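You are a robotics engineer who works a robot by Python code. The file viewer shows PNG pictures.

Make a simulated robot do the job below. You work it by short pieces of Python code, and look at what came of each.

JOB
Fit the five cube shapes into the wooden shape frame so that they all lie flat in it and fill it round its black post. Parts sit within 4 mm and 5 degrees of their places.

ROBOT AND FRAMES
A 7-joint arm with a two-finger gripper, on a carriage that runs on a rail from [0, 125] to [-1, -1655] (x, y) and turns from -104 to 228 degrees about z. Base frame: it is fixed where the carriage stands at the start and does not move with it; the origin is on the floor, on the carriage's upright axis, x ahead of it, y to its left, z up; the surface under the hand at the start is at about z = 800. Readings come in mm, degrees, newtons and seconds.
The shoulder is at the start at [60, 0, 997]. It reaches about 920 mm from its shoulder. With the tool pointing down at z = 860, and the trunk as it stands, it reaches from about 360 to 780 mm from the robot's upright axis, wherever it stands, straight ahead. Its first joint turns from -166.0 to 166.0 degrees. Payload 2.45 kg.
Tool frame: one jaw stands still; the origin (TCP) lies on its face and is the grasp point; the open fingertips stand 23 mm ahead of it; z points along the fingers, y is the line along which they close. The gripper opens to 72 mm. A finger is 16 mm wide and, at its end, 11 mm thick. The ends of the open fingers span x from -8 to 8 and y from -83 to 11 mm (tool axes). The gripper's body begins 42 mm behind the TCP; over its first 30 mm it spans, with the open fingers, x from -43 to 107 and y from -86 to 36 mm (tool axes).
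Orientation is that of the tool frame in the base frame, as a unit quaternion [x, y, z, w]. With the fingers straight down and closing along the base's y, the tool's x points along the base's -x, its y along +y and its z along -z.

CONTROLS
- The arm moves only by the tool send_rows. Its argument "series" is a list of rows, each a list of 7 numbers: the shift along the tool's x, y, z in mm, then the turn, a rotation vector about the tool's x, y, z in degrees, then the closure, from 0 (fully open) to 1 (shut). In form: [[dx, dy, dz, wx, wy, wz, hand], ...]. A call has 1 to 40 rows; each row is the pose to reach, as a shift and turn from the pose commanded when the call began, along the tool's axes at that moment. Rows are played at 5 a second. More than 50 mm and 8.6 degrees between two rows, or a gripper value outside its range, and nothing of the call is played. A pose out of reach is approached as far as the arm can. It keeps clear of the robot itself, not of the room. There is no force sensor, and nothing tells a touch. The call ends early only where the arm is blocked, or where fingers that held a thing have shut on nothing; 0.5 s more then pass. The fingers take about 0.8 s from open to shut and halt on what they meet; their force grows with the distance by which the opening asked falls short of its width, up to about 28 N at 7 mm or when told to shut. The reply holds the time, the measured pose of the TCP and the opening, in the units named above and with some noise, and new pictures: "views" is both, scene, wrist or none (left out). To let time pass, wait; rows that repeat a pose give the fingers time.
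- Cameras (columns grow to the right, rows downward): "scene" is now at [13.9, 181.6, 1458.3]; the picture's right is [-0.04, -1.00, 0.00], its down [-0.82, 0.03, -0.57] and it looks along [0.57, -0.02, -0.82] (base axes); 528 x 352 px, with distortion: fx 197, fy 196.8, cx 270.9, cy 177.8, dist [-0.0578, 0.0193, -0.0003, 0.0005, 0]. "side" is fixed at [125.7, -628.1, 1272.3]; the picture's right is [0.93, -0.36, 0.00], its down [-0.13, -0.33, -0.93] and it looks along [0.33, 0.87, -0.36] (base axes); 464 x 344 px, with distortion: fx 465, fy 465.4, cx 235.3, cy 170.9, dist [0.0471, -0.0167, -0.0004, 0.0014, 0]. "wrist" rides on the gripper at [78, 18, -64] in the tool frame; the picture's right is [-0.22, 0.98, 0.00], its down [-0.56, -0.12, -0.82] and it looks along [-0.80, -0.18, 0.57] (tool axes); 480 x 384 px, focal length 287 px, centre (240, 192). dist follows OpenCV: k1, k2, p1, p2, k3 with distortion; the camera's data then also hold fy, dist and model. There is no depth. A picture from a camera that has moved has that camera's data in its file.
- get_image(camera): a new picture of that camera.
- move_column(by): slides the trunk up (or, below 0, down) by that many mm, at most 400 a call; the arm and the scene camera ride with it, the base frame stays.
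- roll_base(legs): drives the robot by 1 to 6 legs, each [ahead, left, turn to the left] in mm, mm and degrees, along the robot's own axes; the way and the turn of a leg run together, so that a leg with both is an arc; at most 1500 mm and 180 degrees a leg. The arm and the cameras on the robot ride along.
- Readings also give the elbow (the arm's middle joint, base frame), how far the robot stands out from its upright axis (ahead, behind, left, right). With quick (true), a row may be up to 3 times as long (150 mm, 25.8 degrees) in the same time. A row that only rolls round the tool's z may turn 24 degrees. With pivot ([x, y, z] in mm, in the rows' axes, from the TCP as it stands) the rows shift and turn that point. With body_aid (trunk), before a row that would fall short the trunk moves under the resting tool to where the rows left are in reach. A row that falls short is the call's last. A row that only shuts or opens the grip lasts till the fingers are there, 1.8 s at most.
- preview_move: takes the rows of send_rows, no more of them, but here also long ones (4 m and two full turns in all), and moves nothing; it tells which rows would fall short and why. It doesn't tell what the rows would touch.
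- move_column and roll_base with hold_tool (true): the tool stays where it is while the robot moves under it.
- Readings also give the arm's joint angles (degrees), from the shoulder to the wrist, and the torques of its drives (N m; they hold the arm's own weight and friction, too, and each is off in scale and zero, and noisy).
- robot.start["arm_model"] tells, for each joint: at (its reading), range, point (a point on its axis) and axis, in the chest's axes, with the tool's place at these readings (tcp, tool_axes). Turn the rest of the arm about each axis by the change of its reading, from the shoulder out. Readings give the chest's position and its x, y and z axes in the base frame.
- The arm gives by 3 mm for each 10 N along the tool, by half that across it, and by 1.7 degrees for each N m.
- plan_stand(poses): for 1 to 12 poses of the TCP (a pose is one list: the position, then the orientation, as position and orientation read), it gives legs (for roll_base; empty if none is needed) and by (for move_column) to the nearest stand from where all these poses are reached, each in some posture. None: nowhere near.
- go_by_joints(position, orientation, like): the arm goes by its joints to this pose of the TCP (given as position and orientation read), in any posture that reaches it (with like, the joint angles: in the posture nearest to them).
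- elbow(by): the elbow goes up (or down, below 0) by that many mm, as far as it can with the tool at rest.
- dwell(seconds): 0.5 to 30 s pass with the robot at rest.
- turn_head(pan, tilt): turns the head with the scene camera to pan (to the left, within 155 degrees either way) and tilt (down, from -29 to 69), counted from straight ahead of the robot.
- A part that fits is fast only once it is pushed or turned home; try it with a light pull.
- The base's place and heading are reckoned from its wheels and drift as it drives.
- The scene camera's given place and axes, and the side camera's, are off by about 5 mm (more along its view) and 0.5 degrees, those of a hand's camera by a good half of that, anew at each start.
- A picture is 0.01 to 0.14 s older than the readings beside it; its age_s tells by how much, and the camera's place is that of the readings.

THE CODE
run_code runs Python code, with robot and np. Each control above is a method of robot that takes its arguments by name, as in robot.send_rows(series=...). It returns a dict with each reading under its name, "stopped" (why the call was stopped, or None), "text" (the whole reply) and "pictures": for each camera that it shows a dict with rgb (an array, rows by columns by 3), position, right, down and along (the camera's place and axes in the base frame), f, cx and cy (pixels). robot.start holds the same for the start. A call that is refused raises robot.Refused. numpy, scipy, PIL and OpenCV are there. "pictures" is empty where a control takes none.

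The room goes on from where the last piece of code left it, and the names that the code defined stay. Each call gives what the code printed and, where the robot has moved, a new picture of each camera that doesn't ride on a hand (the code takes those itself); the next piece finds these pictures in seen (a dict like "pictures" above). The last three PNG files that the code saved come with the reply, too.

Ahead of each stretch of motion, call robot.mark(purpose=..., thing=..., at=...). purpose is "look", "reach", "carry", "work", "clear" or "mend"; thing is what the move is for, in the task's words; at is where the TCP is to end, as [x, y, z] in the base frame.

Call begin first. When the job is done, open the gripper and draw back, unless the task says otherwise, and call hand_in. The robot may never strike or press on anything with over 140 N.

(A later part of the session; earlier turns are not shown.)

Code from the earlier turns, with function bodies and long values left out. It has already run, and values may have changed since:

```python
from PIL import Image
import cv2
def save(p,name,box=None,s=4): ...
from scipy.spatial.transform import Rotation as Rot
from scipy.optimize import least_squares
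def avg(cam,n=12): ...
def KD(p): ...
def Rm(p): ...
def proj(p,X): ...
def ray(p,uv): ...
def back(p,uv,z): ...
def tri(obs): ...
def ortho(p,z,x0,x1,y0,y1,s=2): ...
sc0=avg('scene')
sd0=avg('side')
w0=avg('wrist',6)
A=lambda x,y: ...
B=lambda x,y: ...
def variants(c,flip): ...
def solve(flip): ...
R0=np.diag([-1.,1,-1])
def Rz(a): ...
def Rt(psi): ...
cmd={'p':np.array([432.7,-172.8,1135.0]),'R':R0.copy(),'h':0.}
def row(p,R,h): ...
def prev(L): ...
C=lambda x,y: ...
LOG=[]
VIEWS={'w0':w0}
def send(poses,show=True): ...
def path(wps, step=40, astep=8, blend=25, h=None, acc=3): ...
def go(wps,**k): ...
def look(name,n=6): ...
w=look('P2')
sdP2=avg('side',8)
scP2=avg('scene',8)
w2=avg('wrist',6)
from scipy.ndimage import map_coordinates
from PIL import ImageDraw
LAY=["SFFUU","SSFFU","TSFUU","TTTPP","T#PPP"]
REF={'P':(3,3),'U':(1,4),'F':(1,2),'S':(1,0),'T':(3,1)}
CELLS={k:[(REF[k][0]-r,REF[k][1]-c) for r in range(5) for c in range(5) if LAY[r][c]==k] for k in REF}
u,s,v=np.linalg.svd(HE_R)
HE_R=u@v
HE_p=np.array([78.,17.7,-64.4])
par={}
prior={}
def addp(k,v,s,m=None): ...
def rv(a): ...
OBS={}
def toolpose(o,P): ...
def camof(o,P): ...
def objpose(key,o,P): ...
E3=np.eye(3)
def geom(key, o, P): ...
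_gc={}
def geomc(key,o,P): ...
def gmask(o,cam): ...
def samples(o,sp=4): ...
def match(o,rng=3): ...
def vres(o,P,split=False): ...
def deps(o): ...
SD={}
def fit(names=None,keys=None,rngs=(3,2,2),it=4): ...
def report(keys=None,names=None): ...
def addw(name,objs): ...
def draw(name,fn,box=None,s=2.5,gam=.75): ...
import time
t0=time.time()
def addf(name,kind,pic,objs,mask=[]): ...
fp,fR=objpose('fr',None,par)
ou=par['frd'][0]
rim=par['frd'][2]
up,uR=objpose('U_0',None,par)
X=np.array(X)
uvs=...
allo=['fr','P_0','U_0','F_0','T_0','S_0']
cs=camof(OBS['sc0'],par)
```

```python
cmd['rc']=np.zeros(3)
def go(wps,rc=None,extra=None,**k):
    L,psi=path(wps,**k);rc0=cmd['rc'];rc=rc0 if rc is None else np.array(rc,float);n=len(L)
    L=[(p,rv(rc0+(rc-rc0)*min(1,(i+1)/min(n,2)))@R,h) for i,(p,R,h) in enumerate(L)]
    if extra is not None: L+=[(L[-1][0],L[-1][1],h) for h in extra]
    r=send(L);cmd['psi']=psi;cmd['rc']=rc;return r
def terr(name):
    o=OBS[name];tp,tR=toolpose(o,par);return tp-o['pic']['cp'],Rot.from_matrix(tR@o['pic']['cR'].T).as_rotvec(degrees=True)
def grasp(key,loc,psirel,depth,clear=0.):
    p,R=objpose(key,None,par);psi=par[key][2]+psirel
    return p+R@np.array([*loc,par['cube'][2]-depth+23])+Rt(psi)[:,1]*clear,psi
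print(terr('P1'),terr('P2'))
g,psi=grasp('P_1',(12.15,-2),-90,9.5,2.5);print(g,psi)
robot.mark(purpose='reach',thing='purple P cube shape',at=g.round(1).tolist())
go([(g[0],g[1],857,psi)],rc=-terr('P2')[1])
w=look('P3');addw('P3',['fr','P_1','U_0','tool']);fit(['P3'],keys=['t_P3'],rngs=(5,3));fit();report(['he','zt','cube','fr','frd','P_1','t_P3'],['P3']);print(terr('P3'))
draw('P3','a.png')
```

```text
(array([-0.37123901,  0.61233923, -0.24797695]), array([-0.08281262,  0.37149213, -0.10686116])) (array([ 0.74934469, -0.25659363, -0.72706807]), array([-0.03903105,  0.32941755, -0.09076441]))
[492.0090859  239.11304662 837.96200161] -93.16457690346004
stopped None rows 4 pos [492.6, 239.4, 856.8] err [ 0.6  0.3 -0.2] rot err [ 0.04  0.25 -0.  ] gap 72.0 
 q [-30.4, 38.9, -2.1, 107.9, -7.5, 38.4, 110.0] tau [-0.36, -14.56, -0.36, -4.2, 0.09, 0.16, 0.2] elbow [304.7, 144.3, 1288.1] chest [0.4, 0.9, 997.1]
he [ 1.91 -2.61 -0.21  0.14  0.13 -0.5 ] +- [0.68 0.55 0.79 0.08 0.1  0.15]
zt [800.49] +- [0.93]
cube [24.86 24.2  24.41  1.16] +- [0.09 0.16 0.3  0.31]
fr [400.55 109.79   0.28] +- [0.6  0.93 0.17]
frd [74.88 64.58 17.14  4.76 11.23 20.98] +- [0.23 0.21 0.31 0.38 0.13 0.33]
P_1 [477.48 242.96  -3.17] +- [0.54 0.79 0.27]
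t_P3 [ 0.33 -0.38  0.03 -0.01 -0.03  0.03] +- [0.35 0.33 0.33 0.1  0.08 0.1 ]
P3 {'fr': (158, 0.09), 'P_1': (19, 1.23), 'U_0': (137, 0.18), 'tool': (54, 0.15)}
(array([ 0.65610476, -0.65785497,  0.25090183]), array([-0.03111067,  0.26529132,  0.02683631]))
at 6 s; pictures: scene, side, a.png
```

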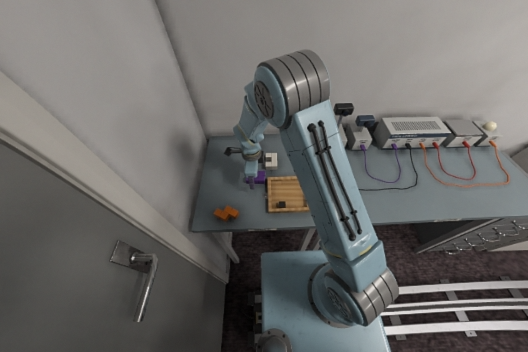

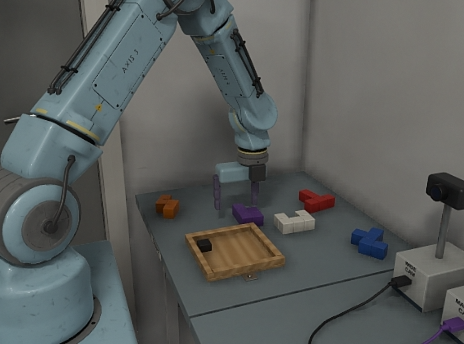

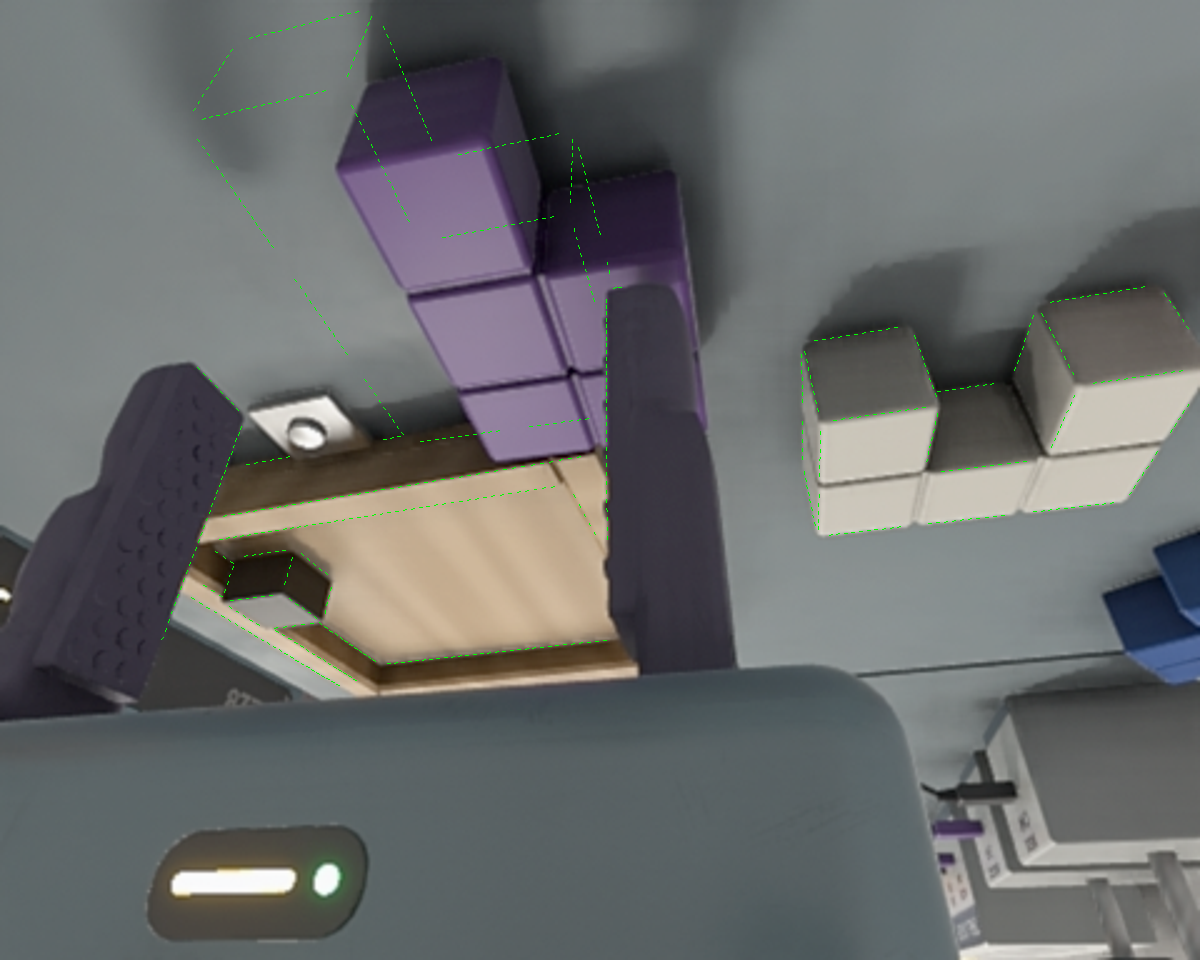

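```python
OBS['P3']['objs']=['fr','P_2','U_0','tool']
c=back(camof(OBS['P3'],par),np.array([[572,373]])/2.5,824.5)[0];print(c)
addp('P_2',[c[0]+13,c[1]+11.5,-5],[30,30,20]);fit(['P3'],keys=['P_2'],rngs=(10,6,4,3,2));print(par['P_2'])
r=robot.dwell(seconds=1.0);LOG.append(r)
w=look('P4');addp('P_3',par['P_2'],[30,30,20]);addw('P4',['fr','P_3','U_0','tool']);fit(['P4'],keys=['t_P4','P_3'],rngs=(8,5,3));fit();report(['he','zt','cube','fr','frd','P_1','P_2','P_3','t_P4'],['P3','P4']);print(terr('P3'),terr('P4'))
draw('P4','a.png')
```

```text
[480.02325873 219.81848719 824.5       ]
[493.1938805  231.32832018  -3.54530246]
he [ 1.97 -2.6  -0.24  0.14  0.13 -0.51] +- [0.66 0.54 0.77 0.07 0.09 0.15]
zt [800.48] +- [0.89]
cube [24.88 24.22 24.52  1.27] +- [0.08 0.15 0.26 0.29]
fr [400.59 109.85   0.29] +- [0.57 0.9  0.16]
frd [74.87 64.6  17.23  4.85 11.24 21.1 ] +- [0.22 0.2  0.27 0.31 0.1  0.29]
P_1 [477.49 242.97  -3.19] +- [0.52 0.78 0.26]
P_2 [493.13 231.44  -3.53] +- [0.53 0.72 0.24]
P_3 [493.17 231.39  -3.54] +- [0.53 0.73 0.24]
t_P4 [ 0.14  0.02 -0.09 -0.01 -0.04 -0.03] +- [0.31 0.29 0.29 0.1  0.07 0.09]
P3 {'fr': (158, 0.08), 'P_2': (109, 0.28), 'U_0': (137, 0.18), 'tool': (54, 0.13)}
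P4 {'fr': (156, 0.08), 'P_3': (107, 0.29), 'U_0': (135, 0.22), 'tool': (54, 0.12)}
(array([ 0.56588929, -0.61115433,  0.31683866]), array([-0.02374088,  0.26524154,  0.0431776 ])) (array([ 0.37830431, -0.04355298,  0.13313997]), array([-0.03878726,  0.23253001,  0.06088988]))
at 7 s; pictures: scene, side, a.png
```

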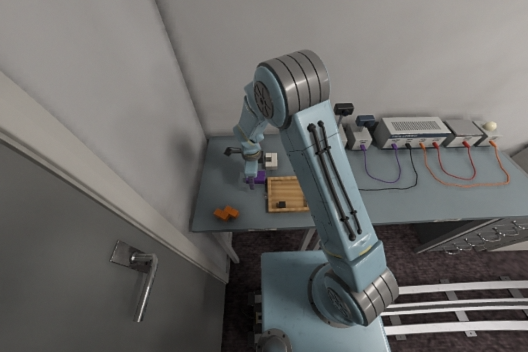

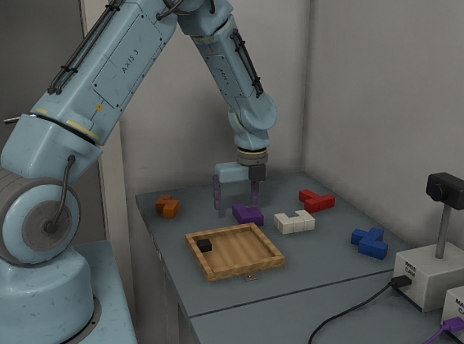

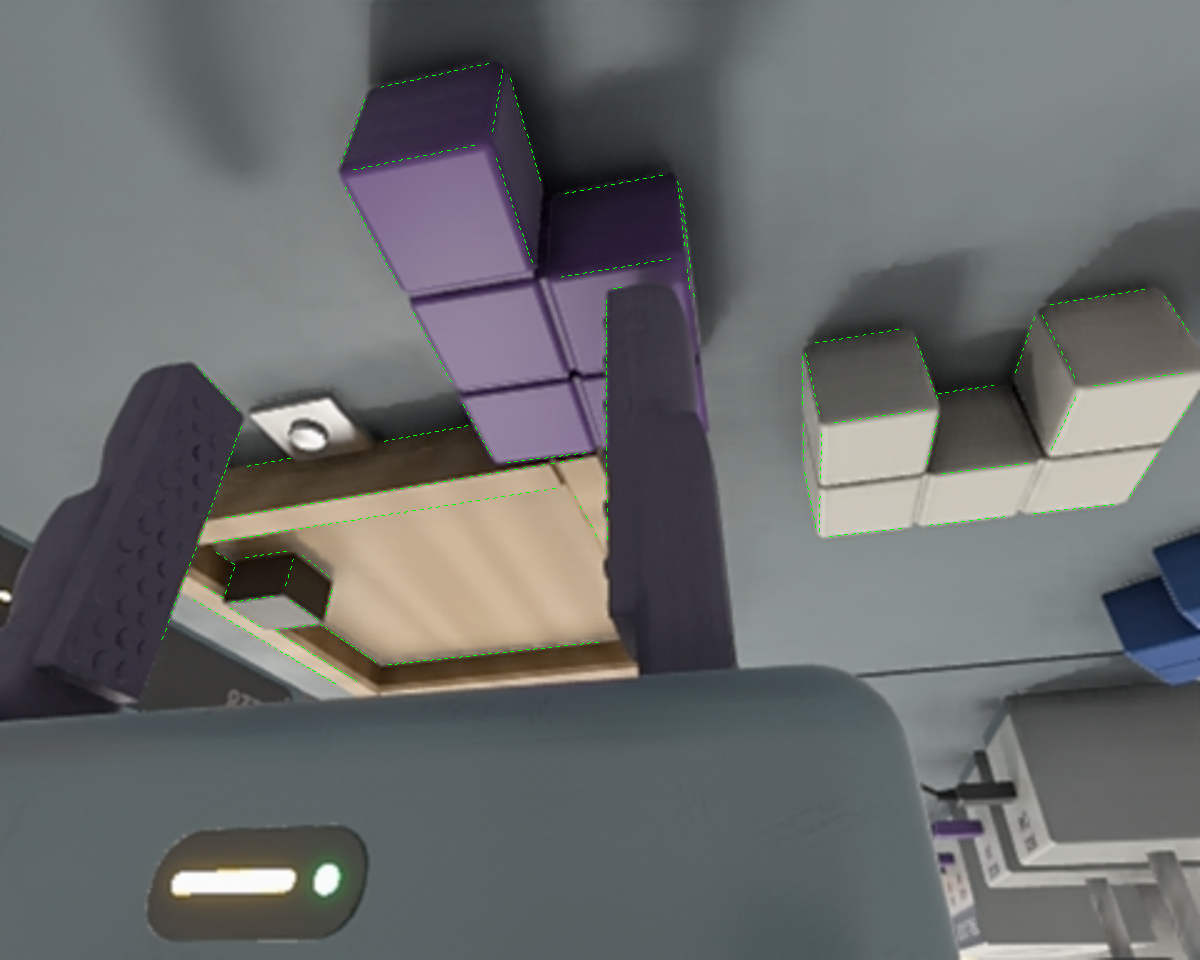

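```python
OBS['P4']['objs']=['fr','P_2','U_0','tool'];fit()
e=terr('P4')[0]
g1,psi=grasp('P_2',(12.1,-2),-90,9.5,3.);g,_=grasp('P_2',(12.1,-2),-90,9.5,.8);g1-=e;g-=e;print(g,psi)
robot.mark(purpose='reach',thing='purple P cube shape',at=g.round(1).tolist())
go([(g1[0],g1[1],855,psi),(*g,psi)],step=12,blend=4,extra=[1.0])
def toheld(src,dst,name):
    o=OBS[name];p,R=objpose(src,o,par);tp,tR=toolpose(o,par);G=tR@R0
    r_=Rot.from_matrix(G.T@R);yaw=np.degrees(np.arctan2(*(r_.as_matrix()[[1,0],0])))
    addp(dst,[*(G.T@(p-tp)),0,0,yaw],[3,3,.6,.5,.5,2])
w=look('P5');addw('P5',['fr','P_h','U_0','tool']);toheld('P_2','P_h','P5');print(par['P_h'])
fit(['P5'],keys=['t_P5','P_h','g_P5'],rngs=(6,4,3));fit();report(['he','zt','cube','fr','frd','P_h','t_P5','g_P5'],['P5']);print(terr('P5'),objpose('P_h',OBS['P5'],par)[0])
draw('P5','a.png')
```

```text
[505.55166941 228.64934254 838.36383846] -93.52950633585053
stopped None rows 6 pos [505.0, 228.6, 838.4] err [-0.6 -0.   0. ] rot err [-0.05 -0.16 -0.13] gap 48.9 
 q [-28.9, 41.4, -2.4, 107.1, -6.7, 36.1, 109.2] tau [0.17, -14.99, -0.03, -3.76, 0.05, 0.13, 0.16] elbow [321.6, 142.4, 1278.5] chest [0.4, 0.9, 997.0]
[ -2.51732354 -12.56527168 -38.04676844   0.           0.          89.97748223]
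he [ 2.02 -2.52 -0.35  0.13  0.14 -0.49] +- [0.46 0.38 0.52 0.06 0.08 0.13]
zt [800.51] +- [0.56]
cube [24.87 24.27 24.56  1.32] +- [0.08 0.14 0.22 0.28]
fr [400.61 109.92   0.29] +- [0.49 0.66 0.15]
frd [74.85 64.6  17.32  4.92 11.24 21.18] +- [0.21 0.19 0.22 0.28 0.1  0.24]
P_h [ -2.4  -12.19 -38.01  -0.16   0.18  89.95] +- [0.44 0.29 0.47 0.4  0.33 0.34]
t_P5 [-0.06  0.15 -0.12  0.01 -0.01 -0.  ] +- [0.27 0.27 0.28 0.12 0.07 0.09]
g_P5 [0.09] +- [0.18]
P5 {'fr': (83, 0.08), 'P_h': (101, 0.18), 'U_0': (135, 0.17), 'tool': (50, 0.3)}
(array([-0.32951064, -0.36793945,  0.14999207]), array([-0.02215342, -0.07745388, -0.07273158])) [493.46884233 231.43241973 800.42242177]
at 10 s; pictures: scene, side, a.png
```

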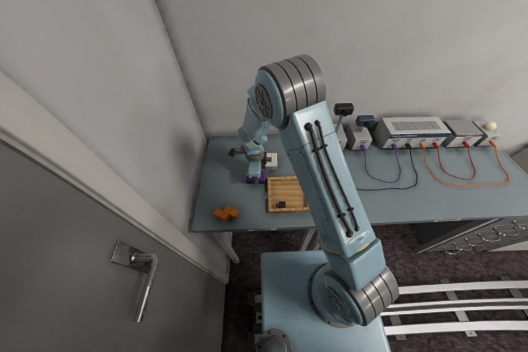

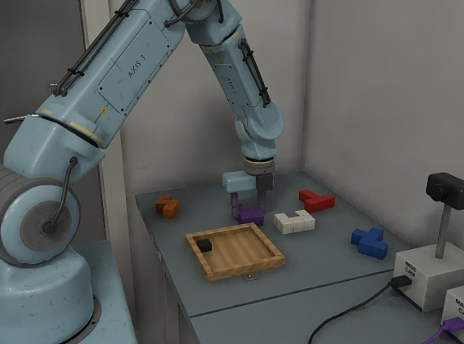

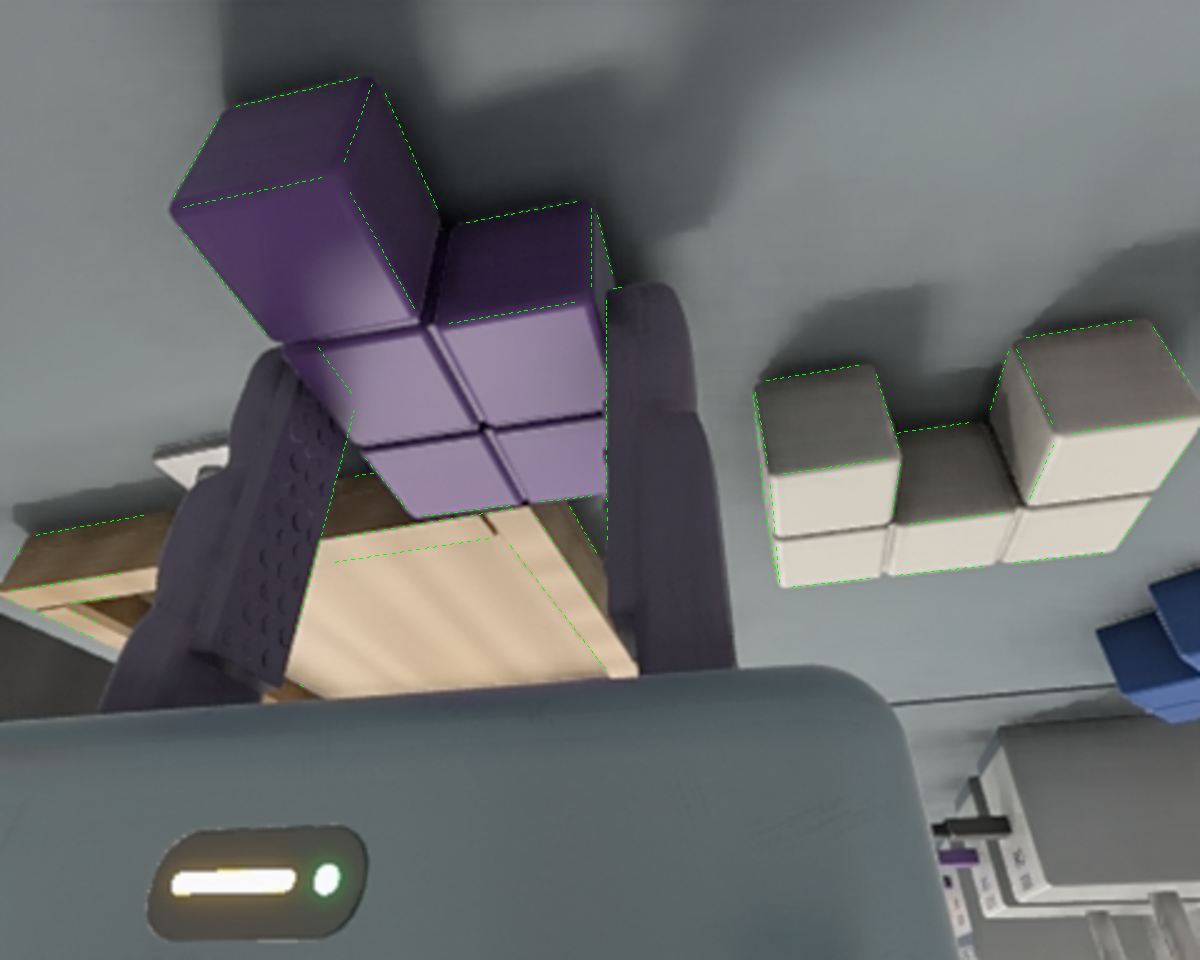

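```python
def place(k,off,dz=0.,dyaw=0.):
    fp,fR=objpose('fr',None,par);r,c=REF[k];pt=par['cube'][0];h=par[k+'_h']
    p=fp+fR@np.array([(2-r)*pt+off[0],(2-c)*pt+off[1],par['frd'][3]+dz])
    psi=par['fr'][2]+dyaw-h[5];psi=(psi+180)%360-180
    return p-Rz(psi)@h[:3],psi
t,psi=place('P',(-1.1,-1.3));print(t,psi)
robot.mark(purpose='carry',thing='purple P cube shape',at=t.round(1).tolist())
c=cmd['p']
go([(c[0],c[1],880,cmd['psi']),(t[0],t[1],880,psi),(t[0],t[1],t[2]+20,psi)],step=30,blend=16,rc=[0.03,-.15,0.05])
w=look('P6');addp('P_h2',par['P_h'],[1,1,1,2,2,2]);addw('P6',['fr','P_h2','tool'])
fit(['P6'],keys=['t_P6','P_h2','g_P6'],rngs=(6,4,3));fit();report(['he','zt','cube','fr','frd','P_h','P_h2','t_P6'],['P6']);print(terr('P6'))
def inframe(key,name):
    o=OBS[name];p,R=objpose(key,o,par);fp,fR=objpose('fr',o,par);r,c=REF[key[0]];pt=par['cube'][0]
    d=fR.T@(p-fp)-[(2-r)*pt,(2-c)*pt,par['frd'][3]];a=Rot.from_matrix(fR.T@R).as_rotvec(degrees=True);print(key,'in frame',d.round(2),a.round(2));return d,a
inframe('P_h2','P6');draw('P6','a.png')
```

```text
[386.97513992  81.29152332 843.43049159] -89.6633769131453
stopped None rows 10 pos [387.2, 81.7, 860.9] err [ 0.2  0.4 -2.5] rot err [-0.03  0.15 -0.22] gap 48.9 
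 q [-14.1, 26.2, -0.1, 138.3, -4.4, 17.9, 99.1] tau [-0.24, -10.65, 0.2, -2.57, 0.15, 0.21, 0.2] elbow [267.5, 49.6, 1343.8] chest [0.2, -0.8, 997.0]
he [ 2.22 -2.26 -0.55  0.15  0.11 -0.41] +- [0.4  0.31 0.43 0.06 0.07 0.11]
zt [800.46] +- [0.48]
cube [24.96 24.32 24.69  1.34] +- [0.06 0.14 0.21 0.27]
fr [400.17 109.52   0.2 ] +- [0.37 0.5  0.12]
frd [75.05 64.88 17.47  5.   11.29 21.36] +- [0.16 0.14 0.22 0.27 0.09 0.23]
P_h [ -2.37 -12.12 -38.09  -0.16   0.18  89.85] +- [0.38 0.26 0.41 0.41 0.32 0.33]
P_h2 [ -2.5  -12.05 -38.09  -0.51   0.15  89.92] +- [0.37 0.28 0.44 0.43 0.3  0.3 ]
t_P6 [ 0.51  0.33 -0.67 -0.02  0.04  0.05] +- [0.37 0.36 0.26 0.11 0.12 0.1 ]
P6 {'fr': (136, 0.14), 'P_h2': (105, 0.13), 'tool': (52, 0.14)}
(array([ 0.5500979 ,  0.15365347, -2.22184302]), array([-0.04385574,  0.23377757, -0.15860437]))
P_h2 in frame [ 0.11 -0.59 17.68] [ 0.14  0.59 -0.05]
at 12 s; pictures: scene, side, a.png
```

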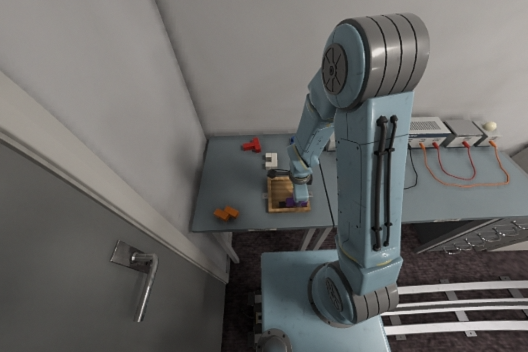

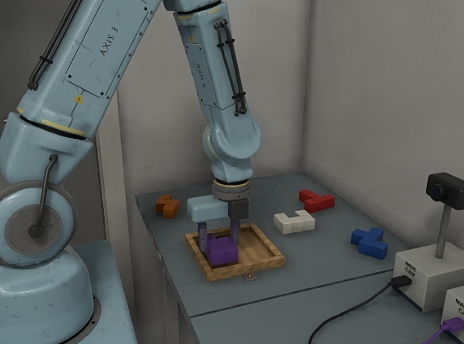

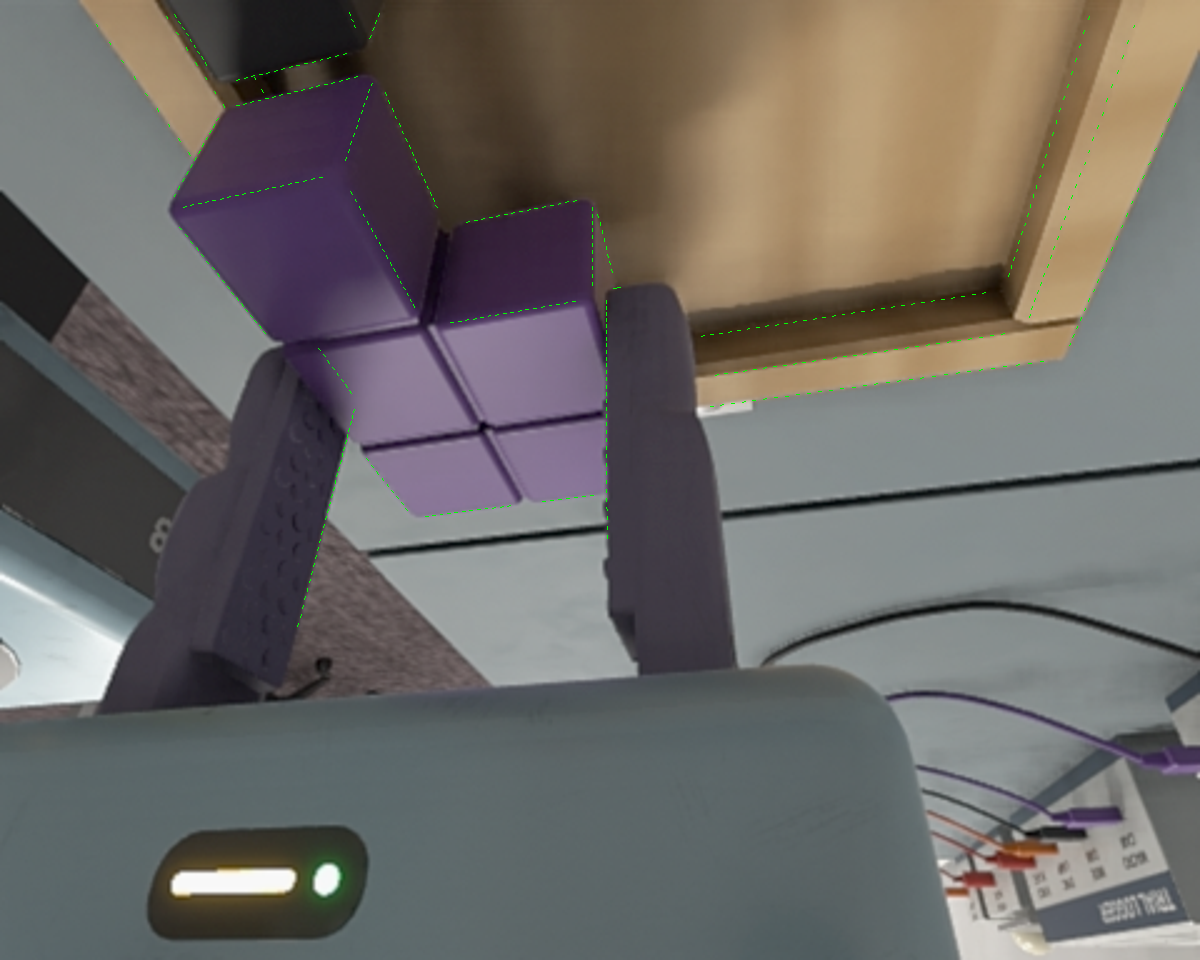

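```python
def path(wps,step=40,astep=8,blend=25,h=None,acc=2.5,dec=4):
    W=np.array([[*cmd['p'],cmd['psi']]]+[list(w) for w in wps],float)
    pts=[W[0]]
    for i in range(1,len(W)-1):
        a=W[i-1]-W[i];b=W[i+1]-W[i]
        A_=W[i]+a*min(.5,blend/max(np.linalg.norm(a[:3]),1e-6));B_=W[i]+b*min(.5,blend/max(np.linalg.norm(b[:3]),1e-6))
        for t in np.linspace(0,1,12): pts.append((1-t)**2*A_+2*t*(1-t)*W[i]+t*t*B_)
    pts.append(W[-1]);pts=np.array(pts);d=np.diff(pts,axis=0)
    c=np.maximum(np.linalg.norm(d[:,:3],axis=1)/step,abs(d[:,3])/astep)+1e-9;s=np.r_[0,np.cumsum(c)]
    n=1
    while True:
        v=np.minimum(1,np.minimum(np.arange(1,n+1)/acc,(np.arange(n,0,-1)/dec)**2))
        if v.sum()>=s[-1]-1e-6:break
        n+=1
    u=np.cumsum(v)/v.sum()
    Q=np.array([np.interp(u*s[-1],s,pts[:,k]) for k in range(4)]).T
    hh=cmd['h'] if h is None else h
    return [(q[:3],Rt(q[3]),hh) for q in Q],W[-1,3]
t,psi=place('P',(-1.2,-1.3),dz=0.2);print(t,psi)
go([(*t,psi)],step=6,dec=3,acc=1.5)
w=look('P7');addw('P7',['fr','P_h2','tool'])
fit(['P7'],keys=['t_P7','g_P7'],rngs=(6,4,3));fit();report(['he','zt','cube','fr','frd','P_h2','t_P7'],['P7']);print(terr('P7'))
inframe('P_h2','P7');draw('P7','a.png')
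```

```text
[386.23432274  80.87742308 843.75286898] -89.65342479888163
stopped None rows 6 pos [386.9, 81.7, 843.1] err [ 0.7  0.8 -0.7] rot err [ 0.05  0.23 -0.23] gap 48.9 
 q [-14.0, 29.0, -0.1, 138.6, -3.2, 14.4, 99.7] tau [2.21, -10.27, -1.26, -1.63, -0.14, 0.2, 0.03] elbow [284.3, 58.7, 1333.1] chest [0.2, -0.7, 997.0]
he [ 2.35 -2.12 -0.71  0.13  0.09 -0.36] +- [0.38 0.28 0.41 0.05 0.07 0.1 ]
zt [800.35] +- [0.46]
cube [25.01 24.34 24.74  1.33] +- [0.06 0.13 0.2  0.27]
fr [399.94 109.38   0.14] +- [0.33 0.45 0.1 ]
frd [75.14 64.99 17.51  4.99 11.37 21.41] +- [0.14 0.13 0.21 0.26 0.07 0.22]
P_h2 [ -2.47 -12.02 -38.13  -0.5    0.12  89.91] +- [0.36 0.24 0.41 0.32 0.22 0.23]
t_P7 [ 0.6   0.27  0.5  -0.1  -0.05 -0.02] +- [0.31 0.3  0.23 0.11 0.09 0.1 ]
P7 {'fr': (154, 0.11), 'P_h2': (99, 0.12), 'tool': (50, 0.11)}
(array([1.06120644, 0.4191978 , 0.48041702]), array([-0.07133355,  0.20272325, -0.21621674]))
P_h2 in frame [ 0.24 -0.62  0.77] [ 0.08  0.55 -0.05]
at 13 s; pictures: scene, side, a.png
```

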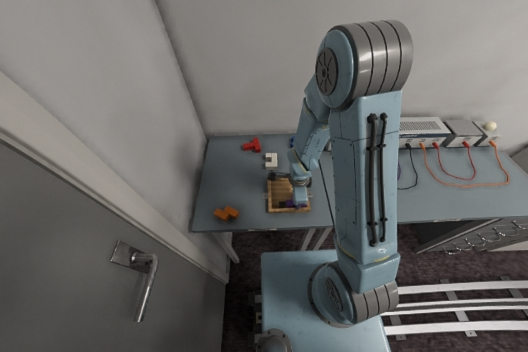

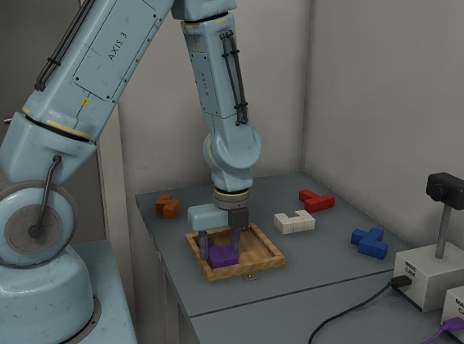

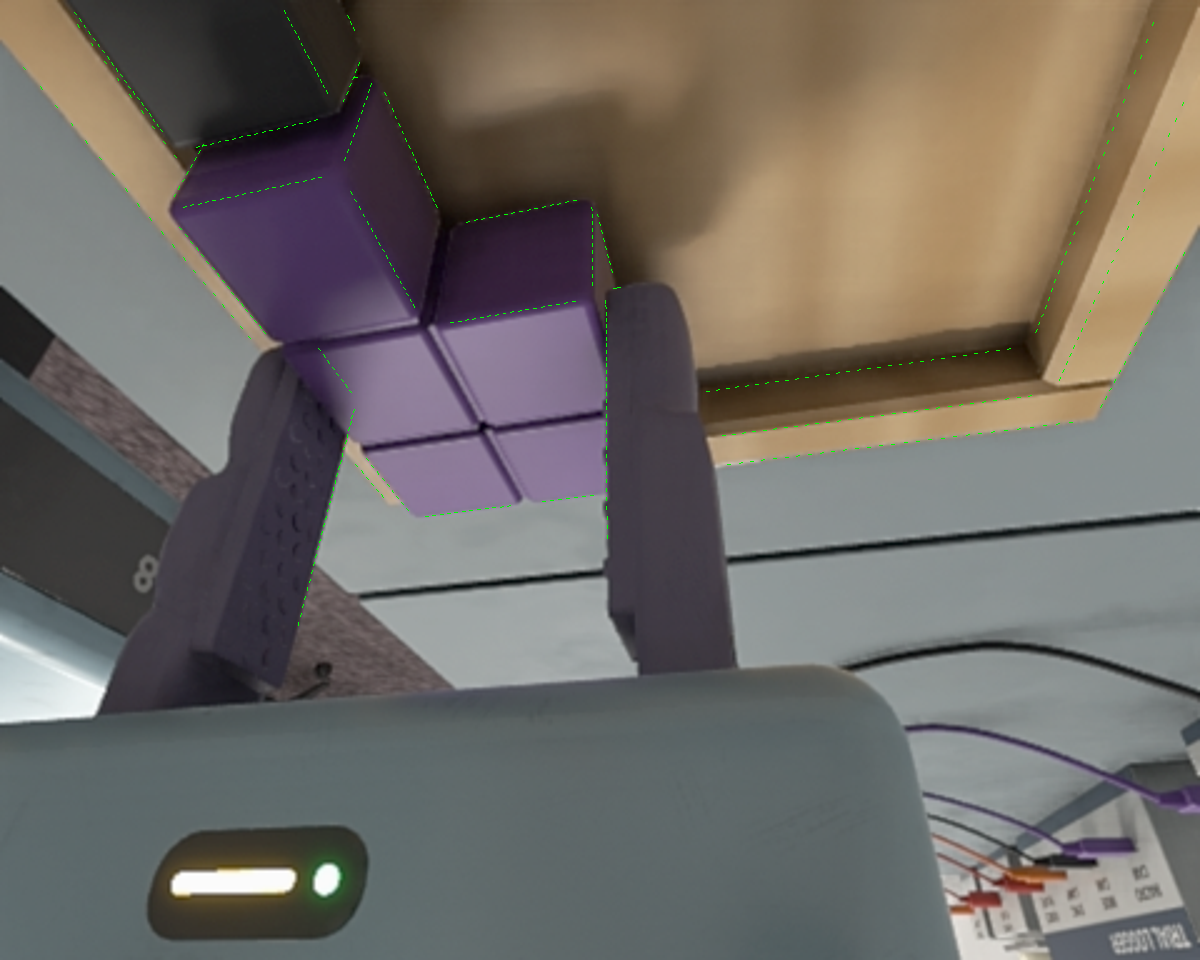

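```python
t2=cmd['p']+[-.7,-.3,-.7];R=cmd['R']
send([(t2,R,1.0),(t2,R,1-56/72)])
w=look('P8');addp('P_f',[-1,-1,0],[3,3,3]);addw('P8',['fr','P_f','tool'])
fit(['P8'],keys=['t_P8','g_P8','P_f'],rngs=(6,4,3));fit();report(['he','zt','cube','fr','frd','P_f','t_P8'],['P8']);print(terr('P8'))
draw('P8','a.png')
```

```text
stopped None rows 2 pos [386.1, 81.9, 843.0] err [ 0.6  1.3 -0.1] rot err [-0.11  0.07 -0.07] gap 55.7 
 q [-14.2, 29.1, -0.2, 138.9, -3.1, 13.8, 99.9] tau [-0.66, -10.59, 0.47, -1.45, 0.13, 0.42, 0.21] elbow [284.0, 57.1, 1332.4] chest [0.3, -0.9, 996.9]
he [ 2.53 -1.91 -1.04  0.11  0.1  -0.29] +- [0.38 0.27 0.41 0.05 0.06 0.1 ]
zt [800.3] +- [0.46]
cube [25.16 24.38 24.88  1.33] +- [0.05 0.13 0.19 0.27]
fr [399.93 109.62   0.04] +- [0.3  0.42 0.1 ]
frd [75.08 64.97 17.8   5.35 11.68 21.9 ] +- [0.13 0.12 0.21 0.22 0.06 0.22]
P_f [-0.92 -0.93 -0.21] +- [0.16 0.23 0.22]
t_P8 [ 0.58  0.29 -0.01 -0.04  0.   -0.04] +- [0.27 0.27 0.21 0.11 0.09 0.1 ]
P8 {'fr': (151, 0.12), 'P_f': (96, 0.21), 'tool': (52, 0.12)}
(array([ 0.61472733,  0.60322748, -0.11570914]), array([-0.14525292,  0.08954893, -0.07662762]))
at 14 s; pictures: scene, side, a.png
```

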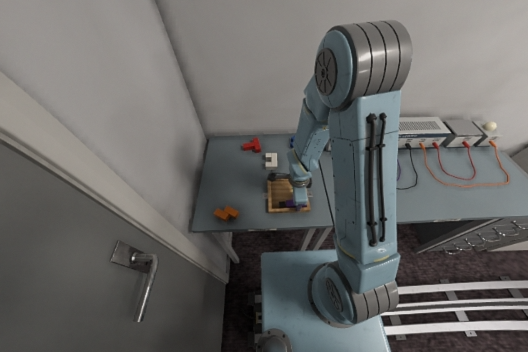

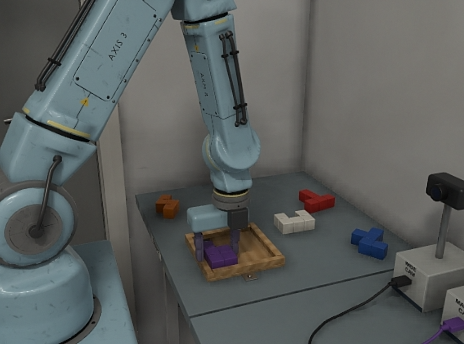

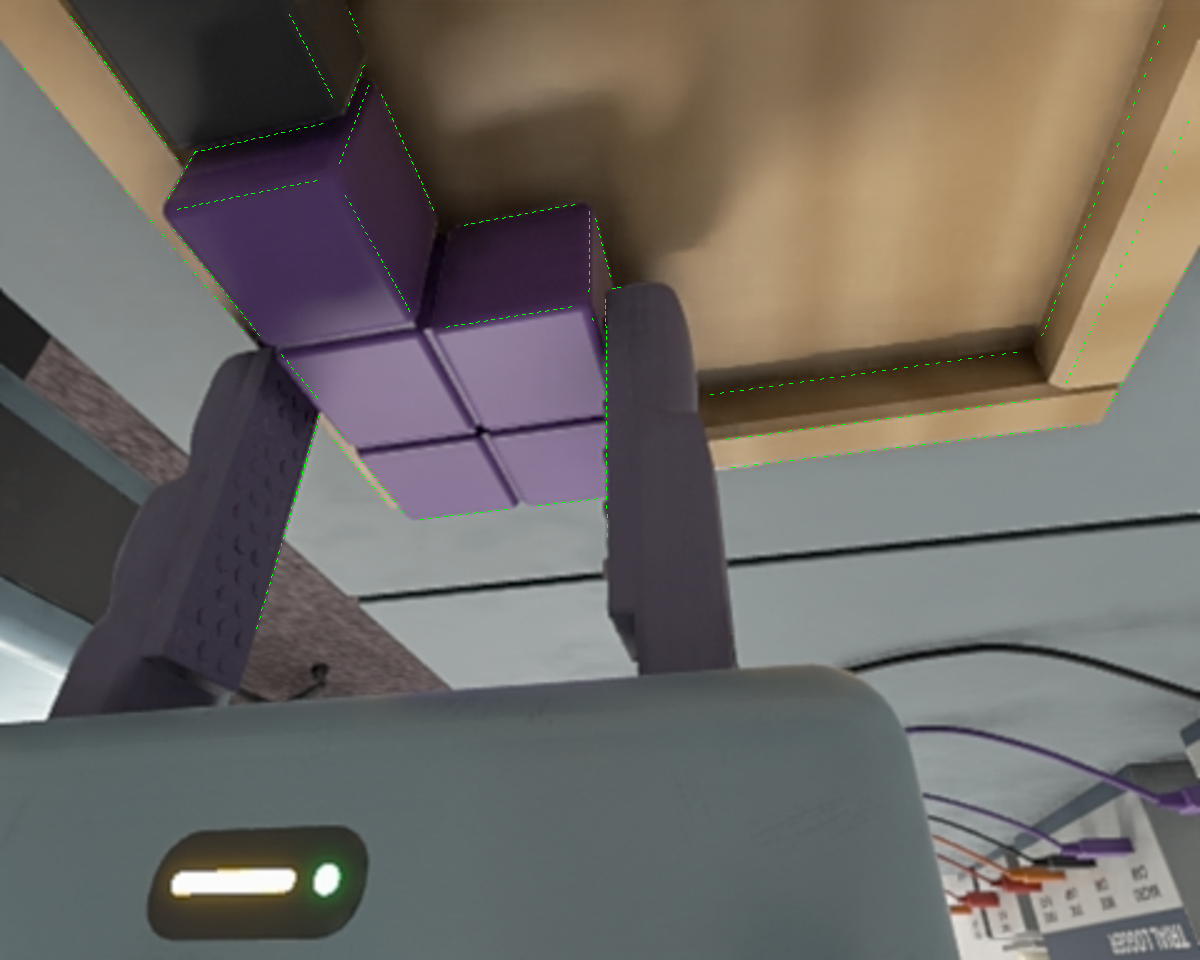

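```python
import inspect
_geom_old=geom
addp('frd',[75,65,17.5,5,11.8,21.6,-50,25,1.0],[3,3,4,3,2,4,3,3,.7])
def geom(key,o,P):
    if key!='fr': return _geom_old(key,o,P)
    P2=dict(P);P2['frd']=P['frd'][:6];E,bx=_geom_old(key,o,P2);E=[e[:-12] for e in E];bx=bx[:-1]
    ou,inn,rim,fl,ph,pt,px,py,rad=P['frd'];c=np.array([px,py,(pt+fl)/2]);hs=np.array([ph,ph,(pt-fl)/2]);bx.append((c,hs-.45*max(rad,0)));ed=[]
    for a in range(3):
        b_,c_=(a+1)%3,(a+2)%3
        for s1 in(-1,1):
            for s2 in(-1,1):
                n1=E3[b_]*s1;n2=E3[c_]*s2;m=c+n1*(hs[b_]-rad)+n2*(hs[c_]-rad);L=hs[a]-2.5
                ed.append((m-E3[a]*L,m+E3[a]*L,n1,n2,rad,0))
    return [np.concatenate([E[k],np.array([e[k] for e in ed])]) for k in range(6)],bx
_gc.clear();fit();report(['he','zt','cube','fr','frd','P_f','U_0','pad'],['P8'])
g,psi=grasp('U_0',(0,12.1),0,9.5,3.5);print(g,psi)
c=cmd['p']
robot.mark(purpose='clear',thing='purple P cube shape',at=[c[0]+2,c[1],870])
L,_=path([(c[0]+2.5,c[1],850,cmd['psi']),(c[0]+3,c[1],885,cmd['psi']),(g[0]-10,g[1]-4,885,psi),(g[0],g[1],859,psi)],step=35,blend=18,acc=4,dec=3)
for l in L: print(l[0].round(1))
```

```text
he [ 2.42 -2.01 -0.89  0.11  0.1  -0.32] +- [0.38 0.27 0.41 0.05 0.06 0.1 ]
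zt [800.37] +- [0.45]
cube [25.01 24.38 24.93  1.41] +- [0.07 0.13 0.19 0.26]
fr [399.87 109.52   0.06] +- [0.3  0.43 0.1 ]
frd [ 75.11  65.    17.62   5.29  11.92  21.57 -50.82  24.69   1.  ] +- [0.13 0.12 0.21 0.22 0.19 0.34 0.18 0.25 0.61]
P_f [-1.18 -0.88 -0.16] +- [0.18 0.24 0.23]
U_0 [562.04 153.54  -2.1 ] +- [0.37 0.49 0.15]
pad [ 0.7   7.68 23.  ] +- [0.15 0.09 0.15]
P8 {'fr': (150, 0.11), 'P_f': (91, 0.21), 'tool': (52, 0.11)}
[562.61493839 169.12602042 838.79857567] -2.097263570349612
[387.6  80.6 851. ]
[388.3  80.6 867.6]
[396.7  84.8 883.5]
[410.9  92.1 885. ]
[425.1  99.4 885. ]
[439.3 106.7 885. ]
[453.4 114.  885. ]
[467.6 121.3 885. ]
[481.8 128.6 885. ]
[496. 136. 885.]
[510.2 143.3 885. ]
[524.4 150.6 885. ]
[538.6 157.9 884.9]
[555.7 166.3 875.8]
[561.3 168.6 862.4]
[562.6 169.1 859. ]
at 14 s; pictures: none, as the robot has not moved
```

```python
def clear(thing,z=868,away=2.5):
    c=cmd['p']+Rt(cmd['psi'])[:,1]*away
    robot.mark(purpose='clear',thing=thing,at=[float(c[0]),float(c[1]),z])
    z0=cmd['p'][2];R=cmd['R'];h=cmd['h']
    send([(np.array([*(c[:2]*.7+cmd['p'][:2]*.3),z0+2]),R,h),(np.array([c[0],c[1],z0+(z-z0)*.45]),R,h),(np.array([c[0],c[1],z]),R,h)])
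clear('purple P cube shape')
robot.mark(purpose='reach',thing='white U cube shape',at=g.round(1).tolist())
c=cmd['p']
go([(c[0]+25,c[1]+12,885,cmd['psi']+12),(g[0]-14,g[1]-6,885,psi),(g[0],g[1],859,psi)],step=35,astep=8.3,blend=20,acc=2,dec=4)
w=look('U1');addw('U1',['U_0','F_0','T_0','tool'])
fit(['U1'],keys=['t_U1','g_U1'],rngs=(8,6,4,3));draw('U1','b.png');fit(rngs=(4,3,2,2));report(['he','zt','cube','fr','frd','U_0','F_0','T_0','t_U1'],['U1']);print(terr('U1'))
draw('U1','a.png')
```

```text
stopped None rows 3 pos [387.1, 81.7, 869.3] err [-0.9  1.1  1.3] rot err [-0.11  0.07 -0.07] gap 55.7 
 q [-14.3, 24.9, -0.4, 138.3, -4.3, 19.4, 98.1] tau [-0.39, -10.05, -0.09, -2.52, -0.02, 0.25, 0.17] elbow [261.7, 48.7, 1349.7] chest [-0.0, -0.8, 997.0]
stopped None rows 14 pos [561.9, 168.2, 858.3] err [-0.7 -0.9 -0.7] rot err [-0.38  0.04 -0.13] gap 55.7 
 q [-4.4, 44.0, 20.9, 99.8, -35.0, 47.1, 27.2] tau [0.62, -15.97, 3.45, -4.14, -0.06, 0.13, 0.18] elbow [366.1, 37.6, 1262.0] chest [1.0, 0.0, 996.0]
he [ 2.36 -2.11 -0.81  0.09  0.09 -0.34] +- [0.26 0.22 0.32 0.05 0.06 0.09]
zt [800.43] +- [0.39]
cube [25.01 24.48 24.95  1.62] +- [0.06 0.11 0.17 0.21]
fr [399.87 109.48   0.08] +- [0.24 0.37 0.09]
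frd [ 75.09  64.98  17.54   5.23  11.91  21.5  -50.81  24.68   1.01] +- [0.13 0.11 0.19 0.21 0.19 0.33 0.18 0.25 0.61]
U_0 [562.01 153.65  -1.97] +- [0.27 0.36 0.12]
F_0 [666.74  38.88 213.65] +- [0.59 0.61 0.38]
T_0 [657.75 253.28 190.64] +- [0.55 0.48 0.23]
t_U1 [ 0.13 -0.05 -0.13  0.16 -0.09 -0.03] +- [0.38 0.3  0.22 0.08 0.09 0.1 ]
U1 {'U_0': (112, 0.13), 'F_0': (51, 0.18), 'T_0': (102, 0.26), 'tool': (54, 0.19)}
(array([-0.16425667, -1.13479586, -0.46941964]), array([-0.17213524,  0.00468324, -0.08651795]))
at 18 s; pictures: scene, side, b.png, a.png
```

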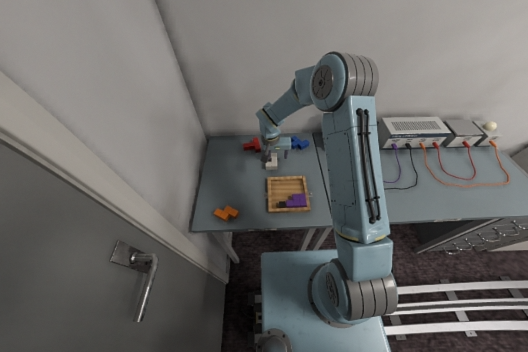

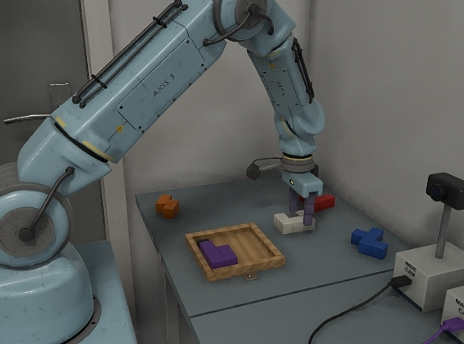

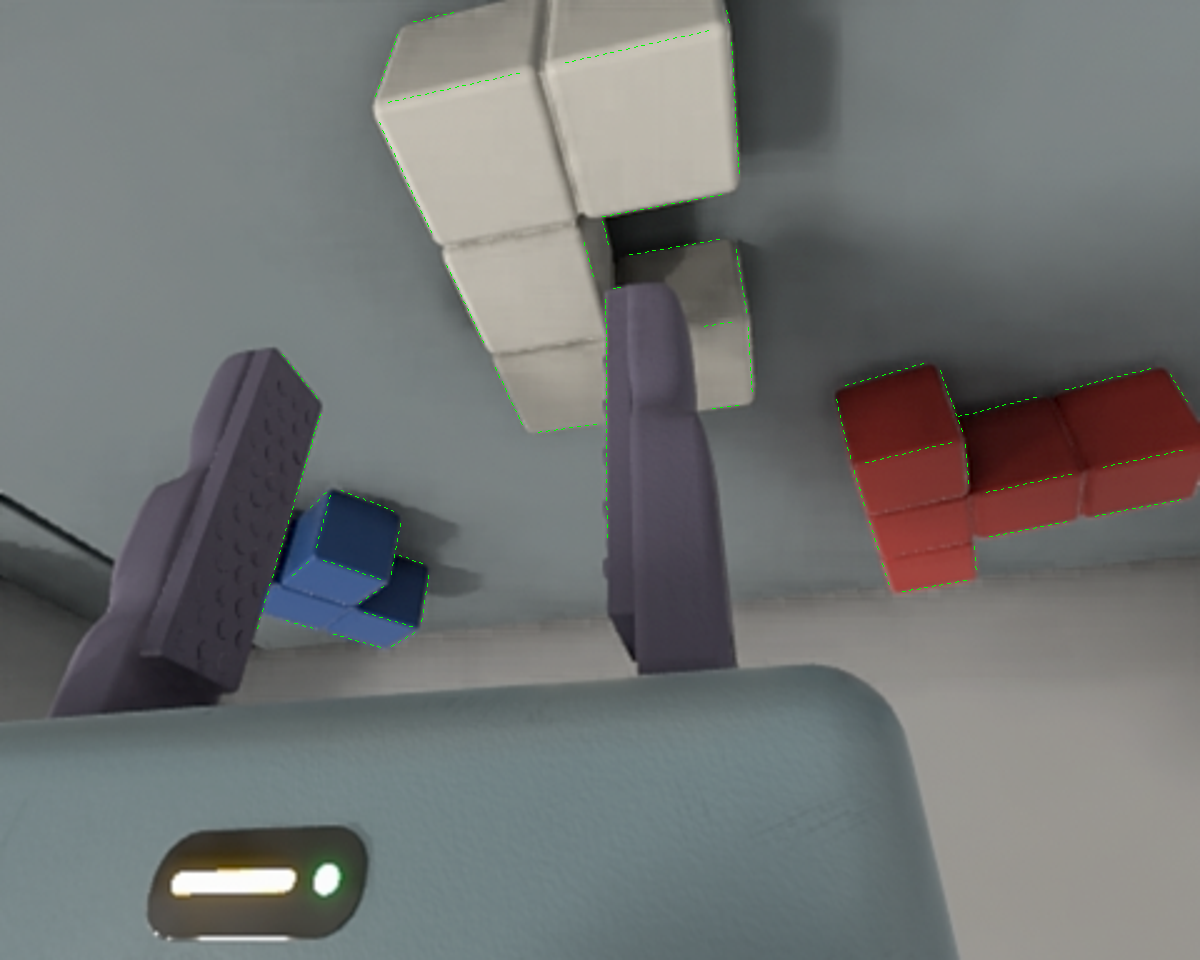

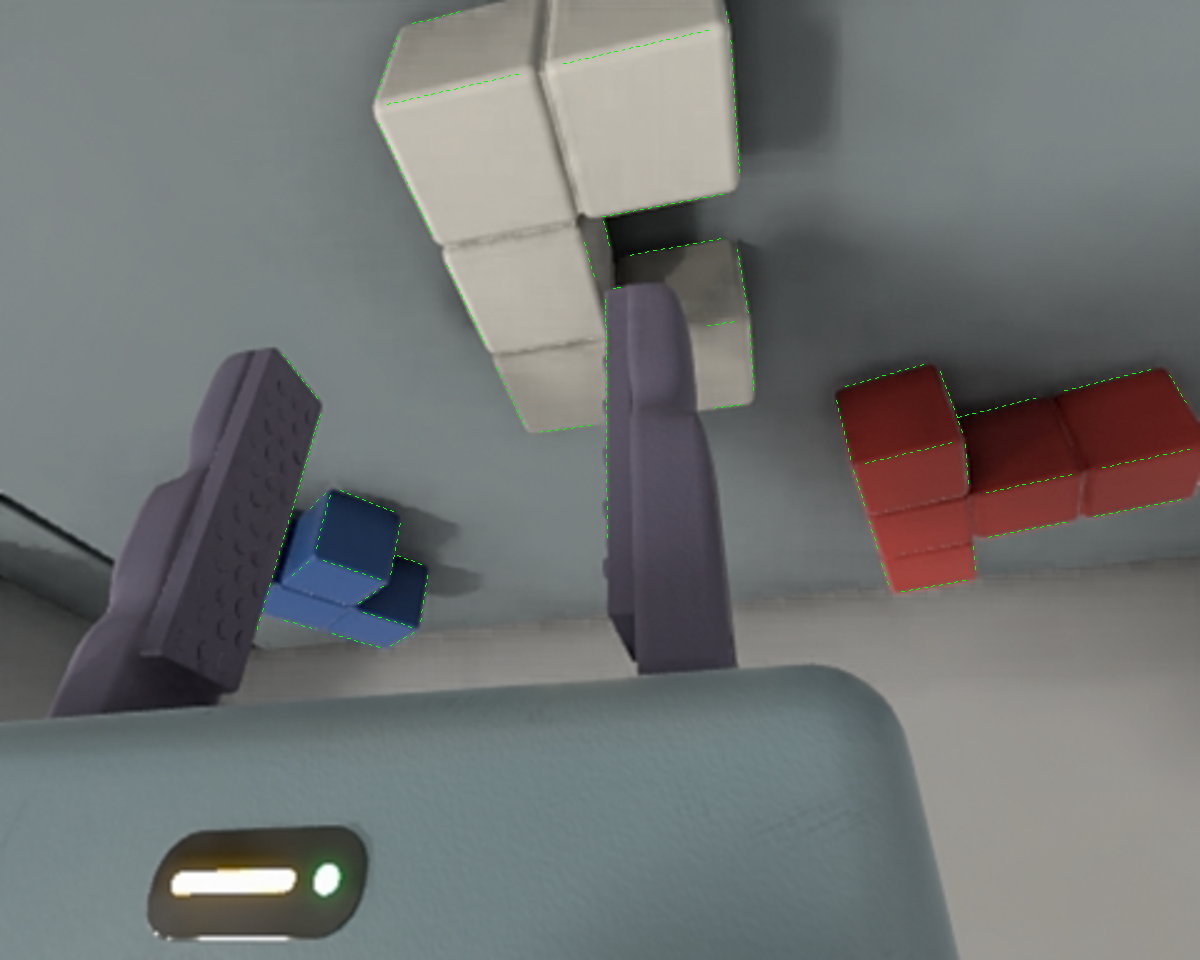

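```python
print('wall',back(camof(OBS['U1'],par),np.array([[800,592],[500,628],[1150,560]])/2.5,800.4))
g,psi=grasp('U_0',(0,12.15),0,9.7,1.2);print(g,psi)
go([(*g,psi)],step=10,dec=3,acc=1.5,h=.5,extra=[1.0])
w=look('U2');addw('U2',['U_h','F_0','T_0','tool']);toheld('U_0','U_h','U2');print(par['U_h'])
fit(['U2'],keys=['t_U2','U_h','g_U2'],rngs=(6,4,3));fit();report(['he','zt','cube','fr','frd','U_h','t_U2','g_U2'],['U2']);print(terr('U2'),objpose('U_h',OBS['U2'],par)[0])
draw('U2','a.png')
```

```text
wall [[746.56092206 199.06479978 800.4       ]
 [751.00149619  73.98656358 800.4       ]
 [750.48729757 320.53128292 800.4       ]]
[562.46478294 166.98829436 838.6854488 ] -1.967130251411853
stopped None rows 5 pos [562.2, 166.9, 838.1] err [-0.3 -0.1 -0.6] rot err [ 0.08  0.15 -0.15] gap 23.4 
 q [-4.6, 45.8, 20.2, 100.5, -34.9, 44.1, 28.5] tau [0.28, -15.78, 3.69, -4.21, -0.03, 0.21, 0.14] elbow [372.6, 39.2, 1253.9] chest [0.9, 0.0, 996.0]
[ -0.1195905  -12.77739912 -38.28223587   0.           0.           0.07422398]
he [ 2.53 -2.   -1.    0.08  0.09 -0.33] +- [0.23 0.19 0.28 0.04 0.06 0.09]
zt [800.52] +- [0.34]
cube [25.02 24.5  24.96  1.66] +- [0.05 0.1  0.15 0.19]
fr [399.98 109.6    0.08] +- [0.22 0.34 0.09]
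frd [ 75.11  64.99  17.56   5.25  11.91  21.52 -50.82  24.7    1.01] +- [0.12 0.11 0.19 0.2  0.19 0.33 0.18 0.25 0.61]
U_h [  0.39 -11.66 -38.28  -0.09  -0.09   0.07] +- [0.23 0.14 0.28 0.21 0.16 0.12]
t_U2 [-0.49  0.13  0.41  0.12 -0.02 -0.07] +- [0.36 0.31 0.3  0.07 0.12 0.11]
g_U2 [0.1] +- [0.14]
U2 {'U_h': (124, 0.09), 'F_0': (39, 0.28), 'T_0': (95, 0.24), 'tool': (48, 0.25)}
(array([-0.40454597, -0.51614357,  0.46142301]), array([ 0.18518017,  0.08278988, -0.19212169])) [562.06575108 154.95228269 800.82173643]
at 20 s; pictures: scene, side, a.png
```

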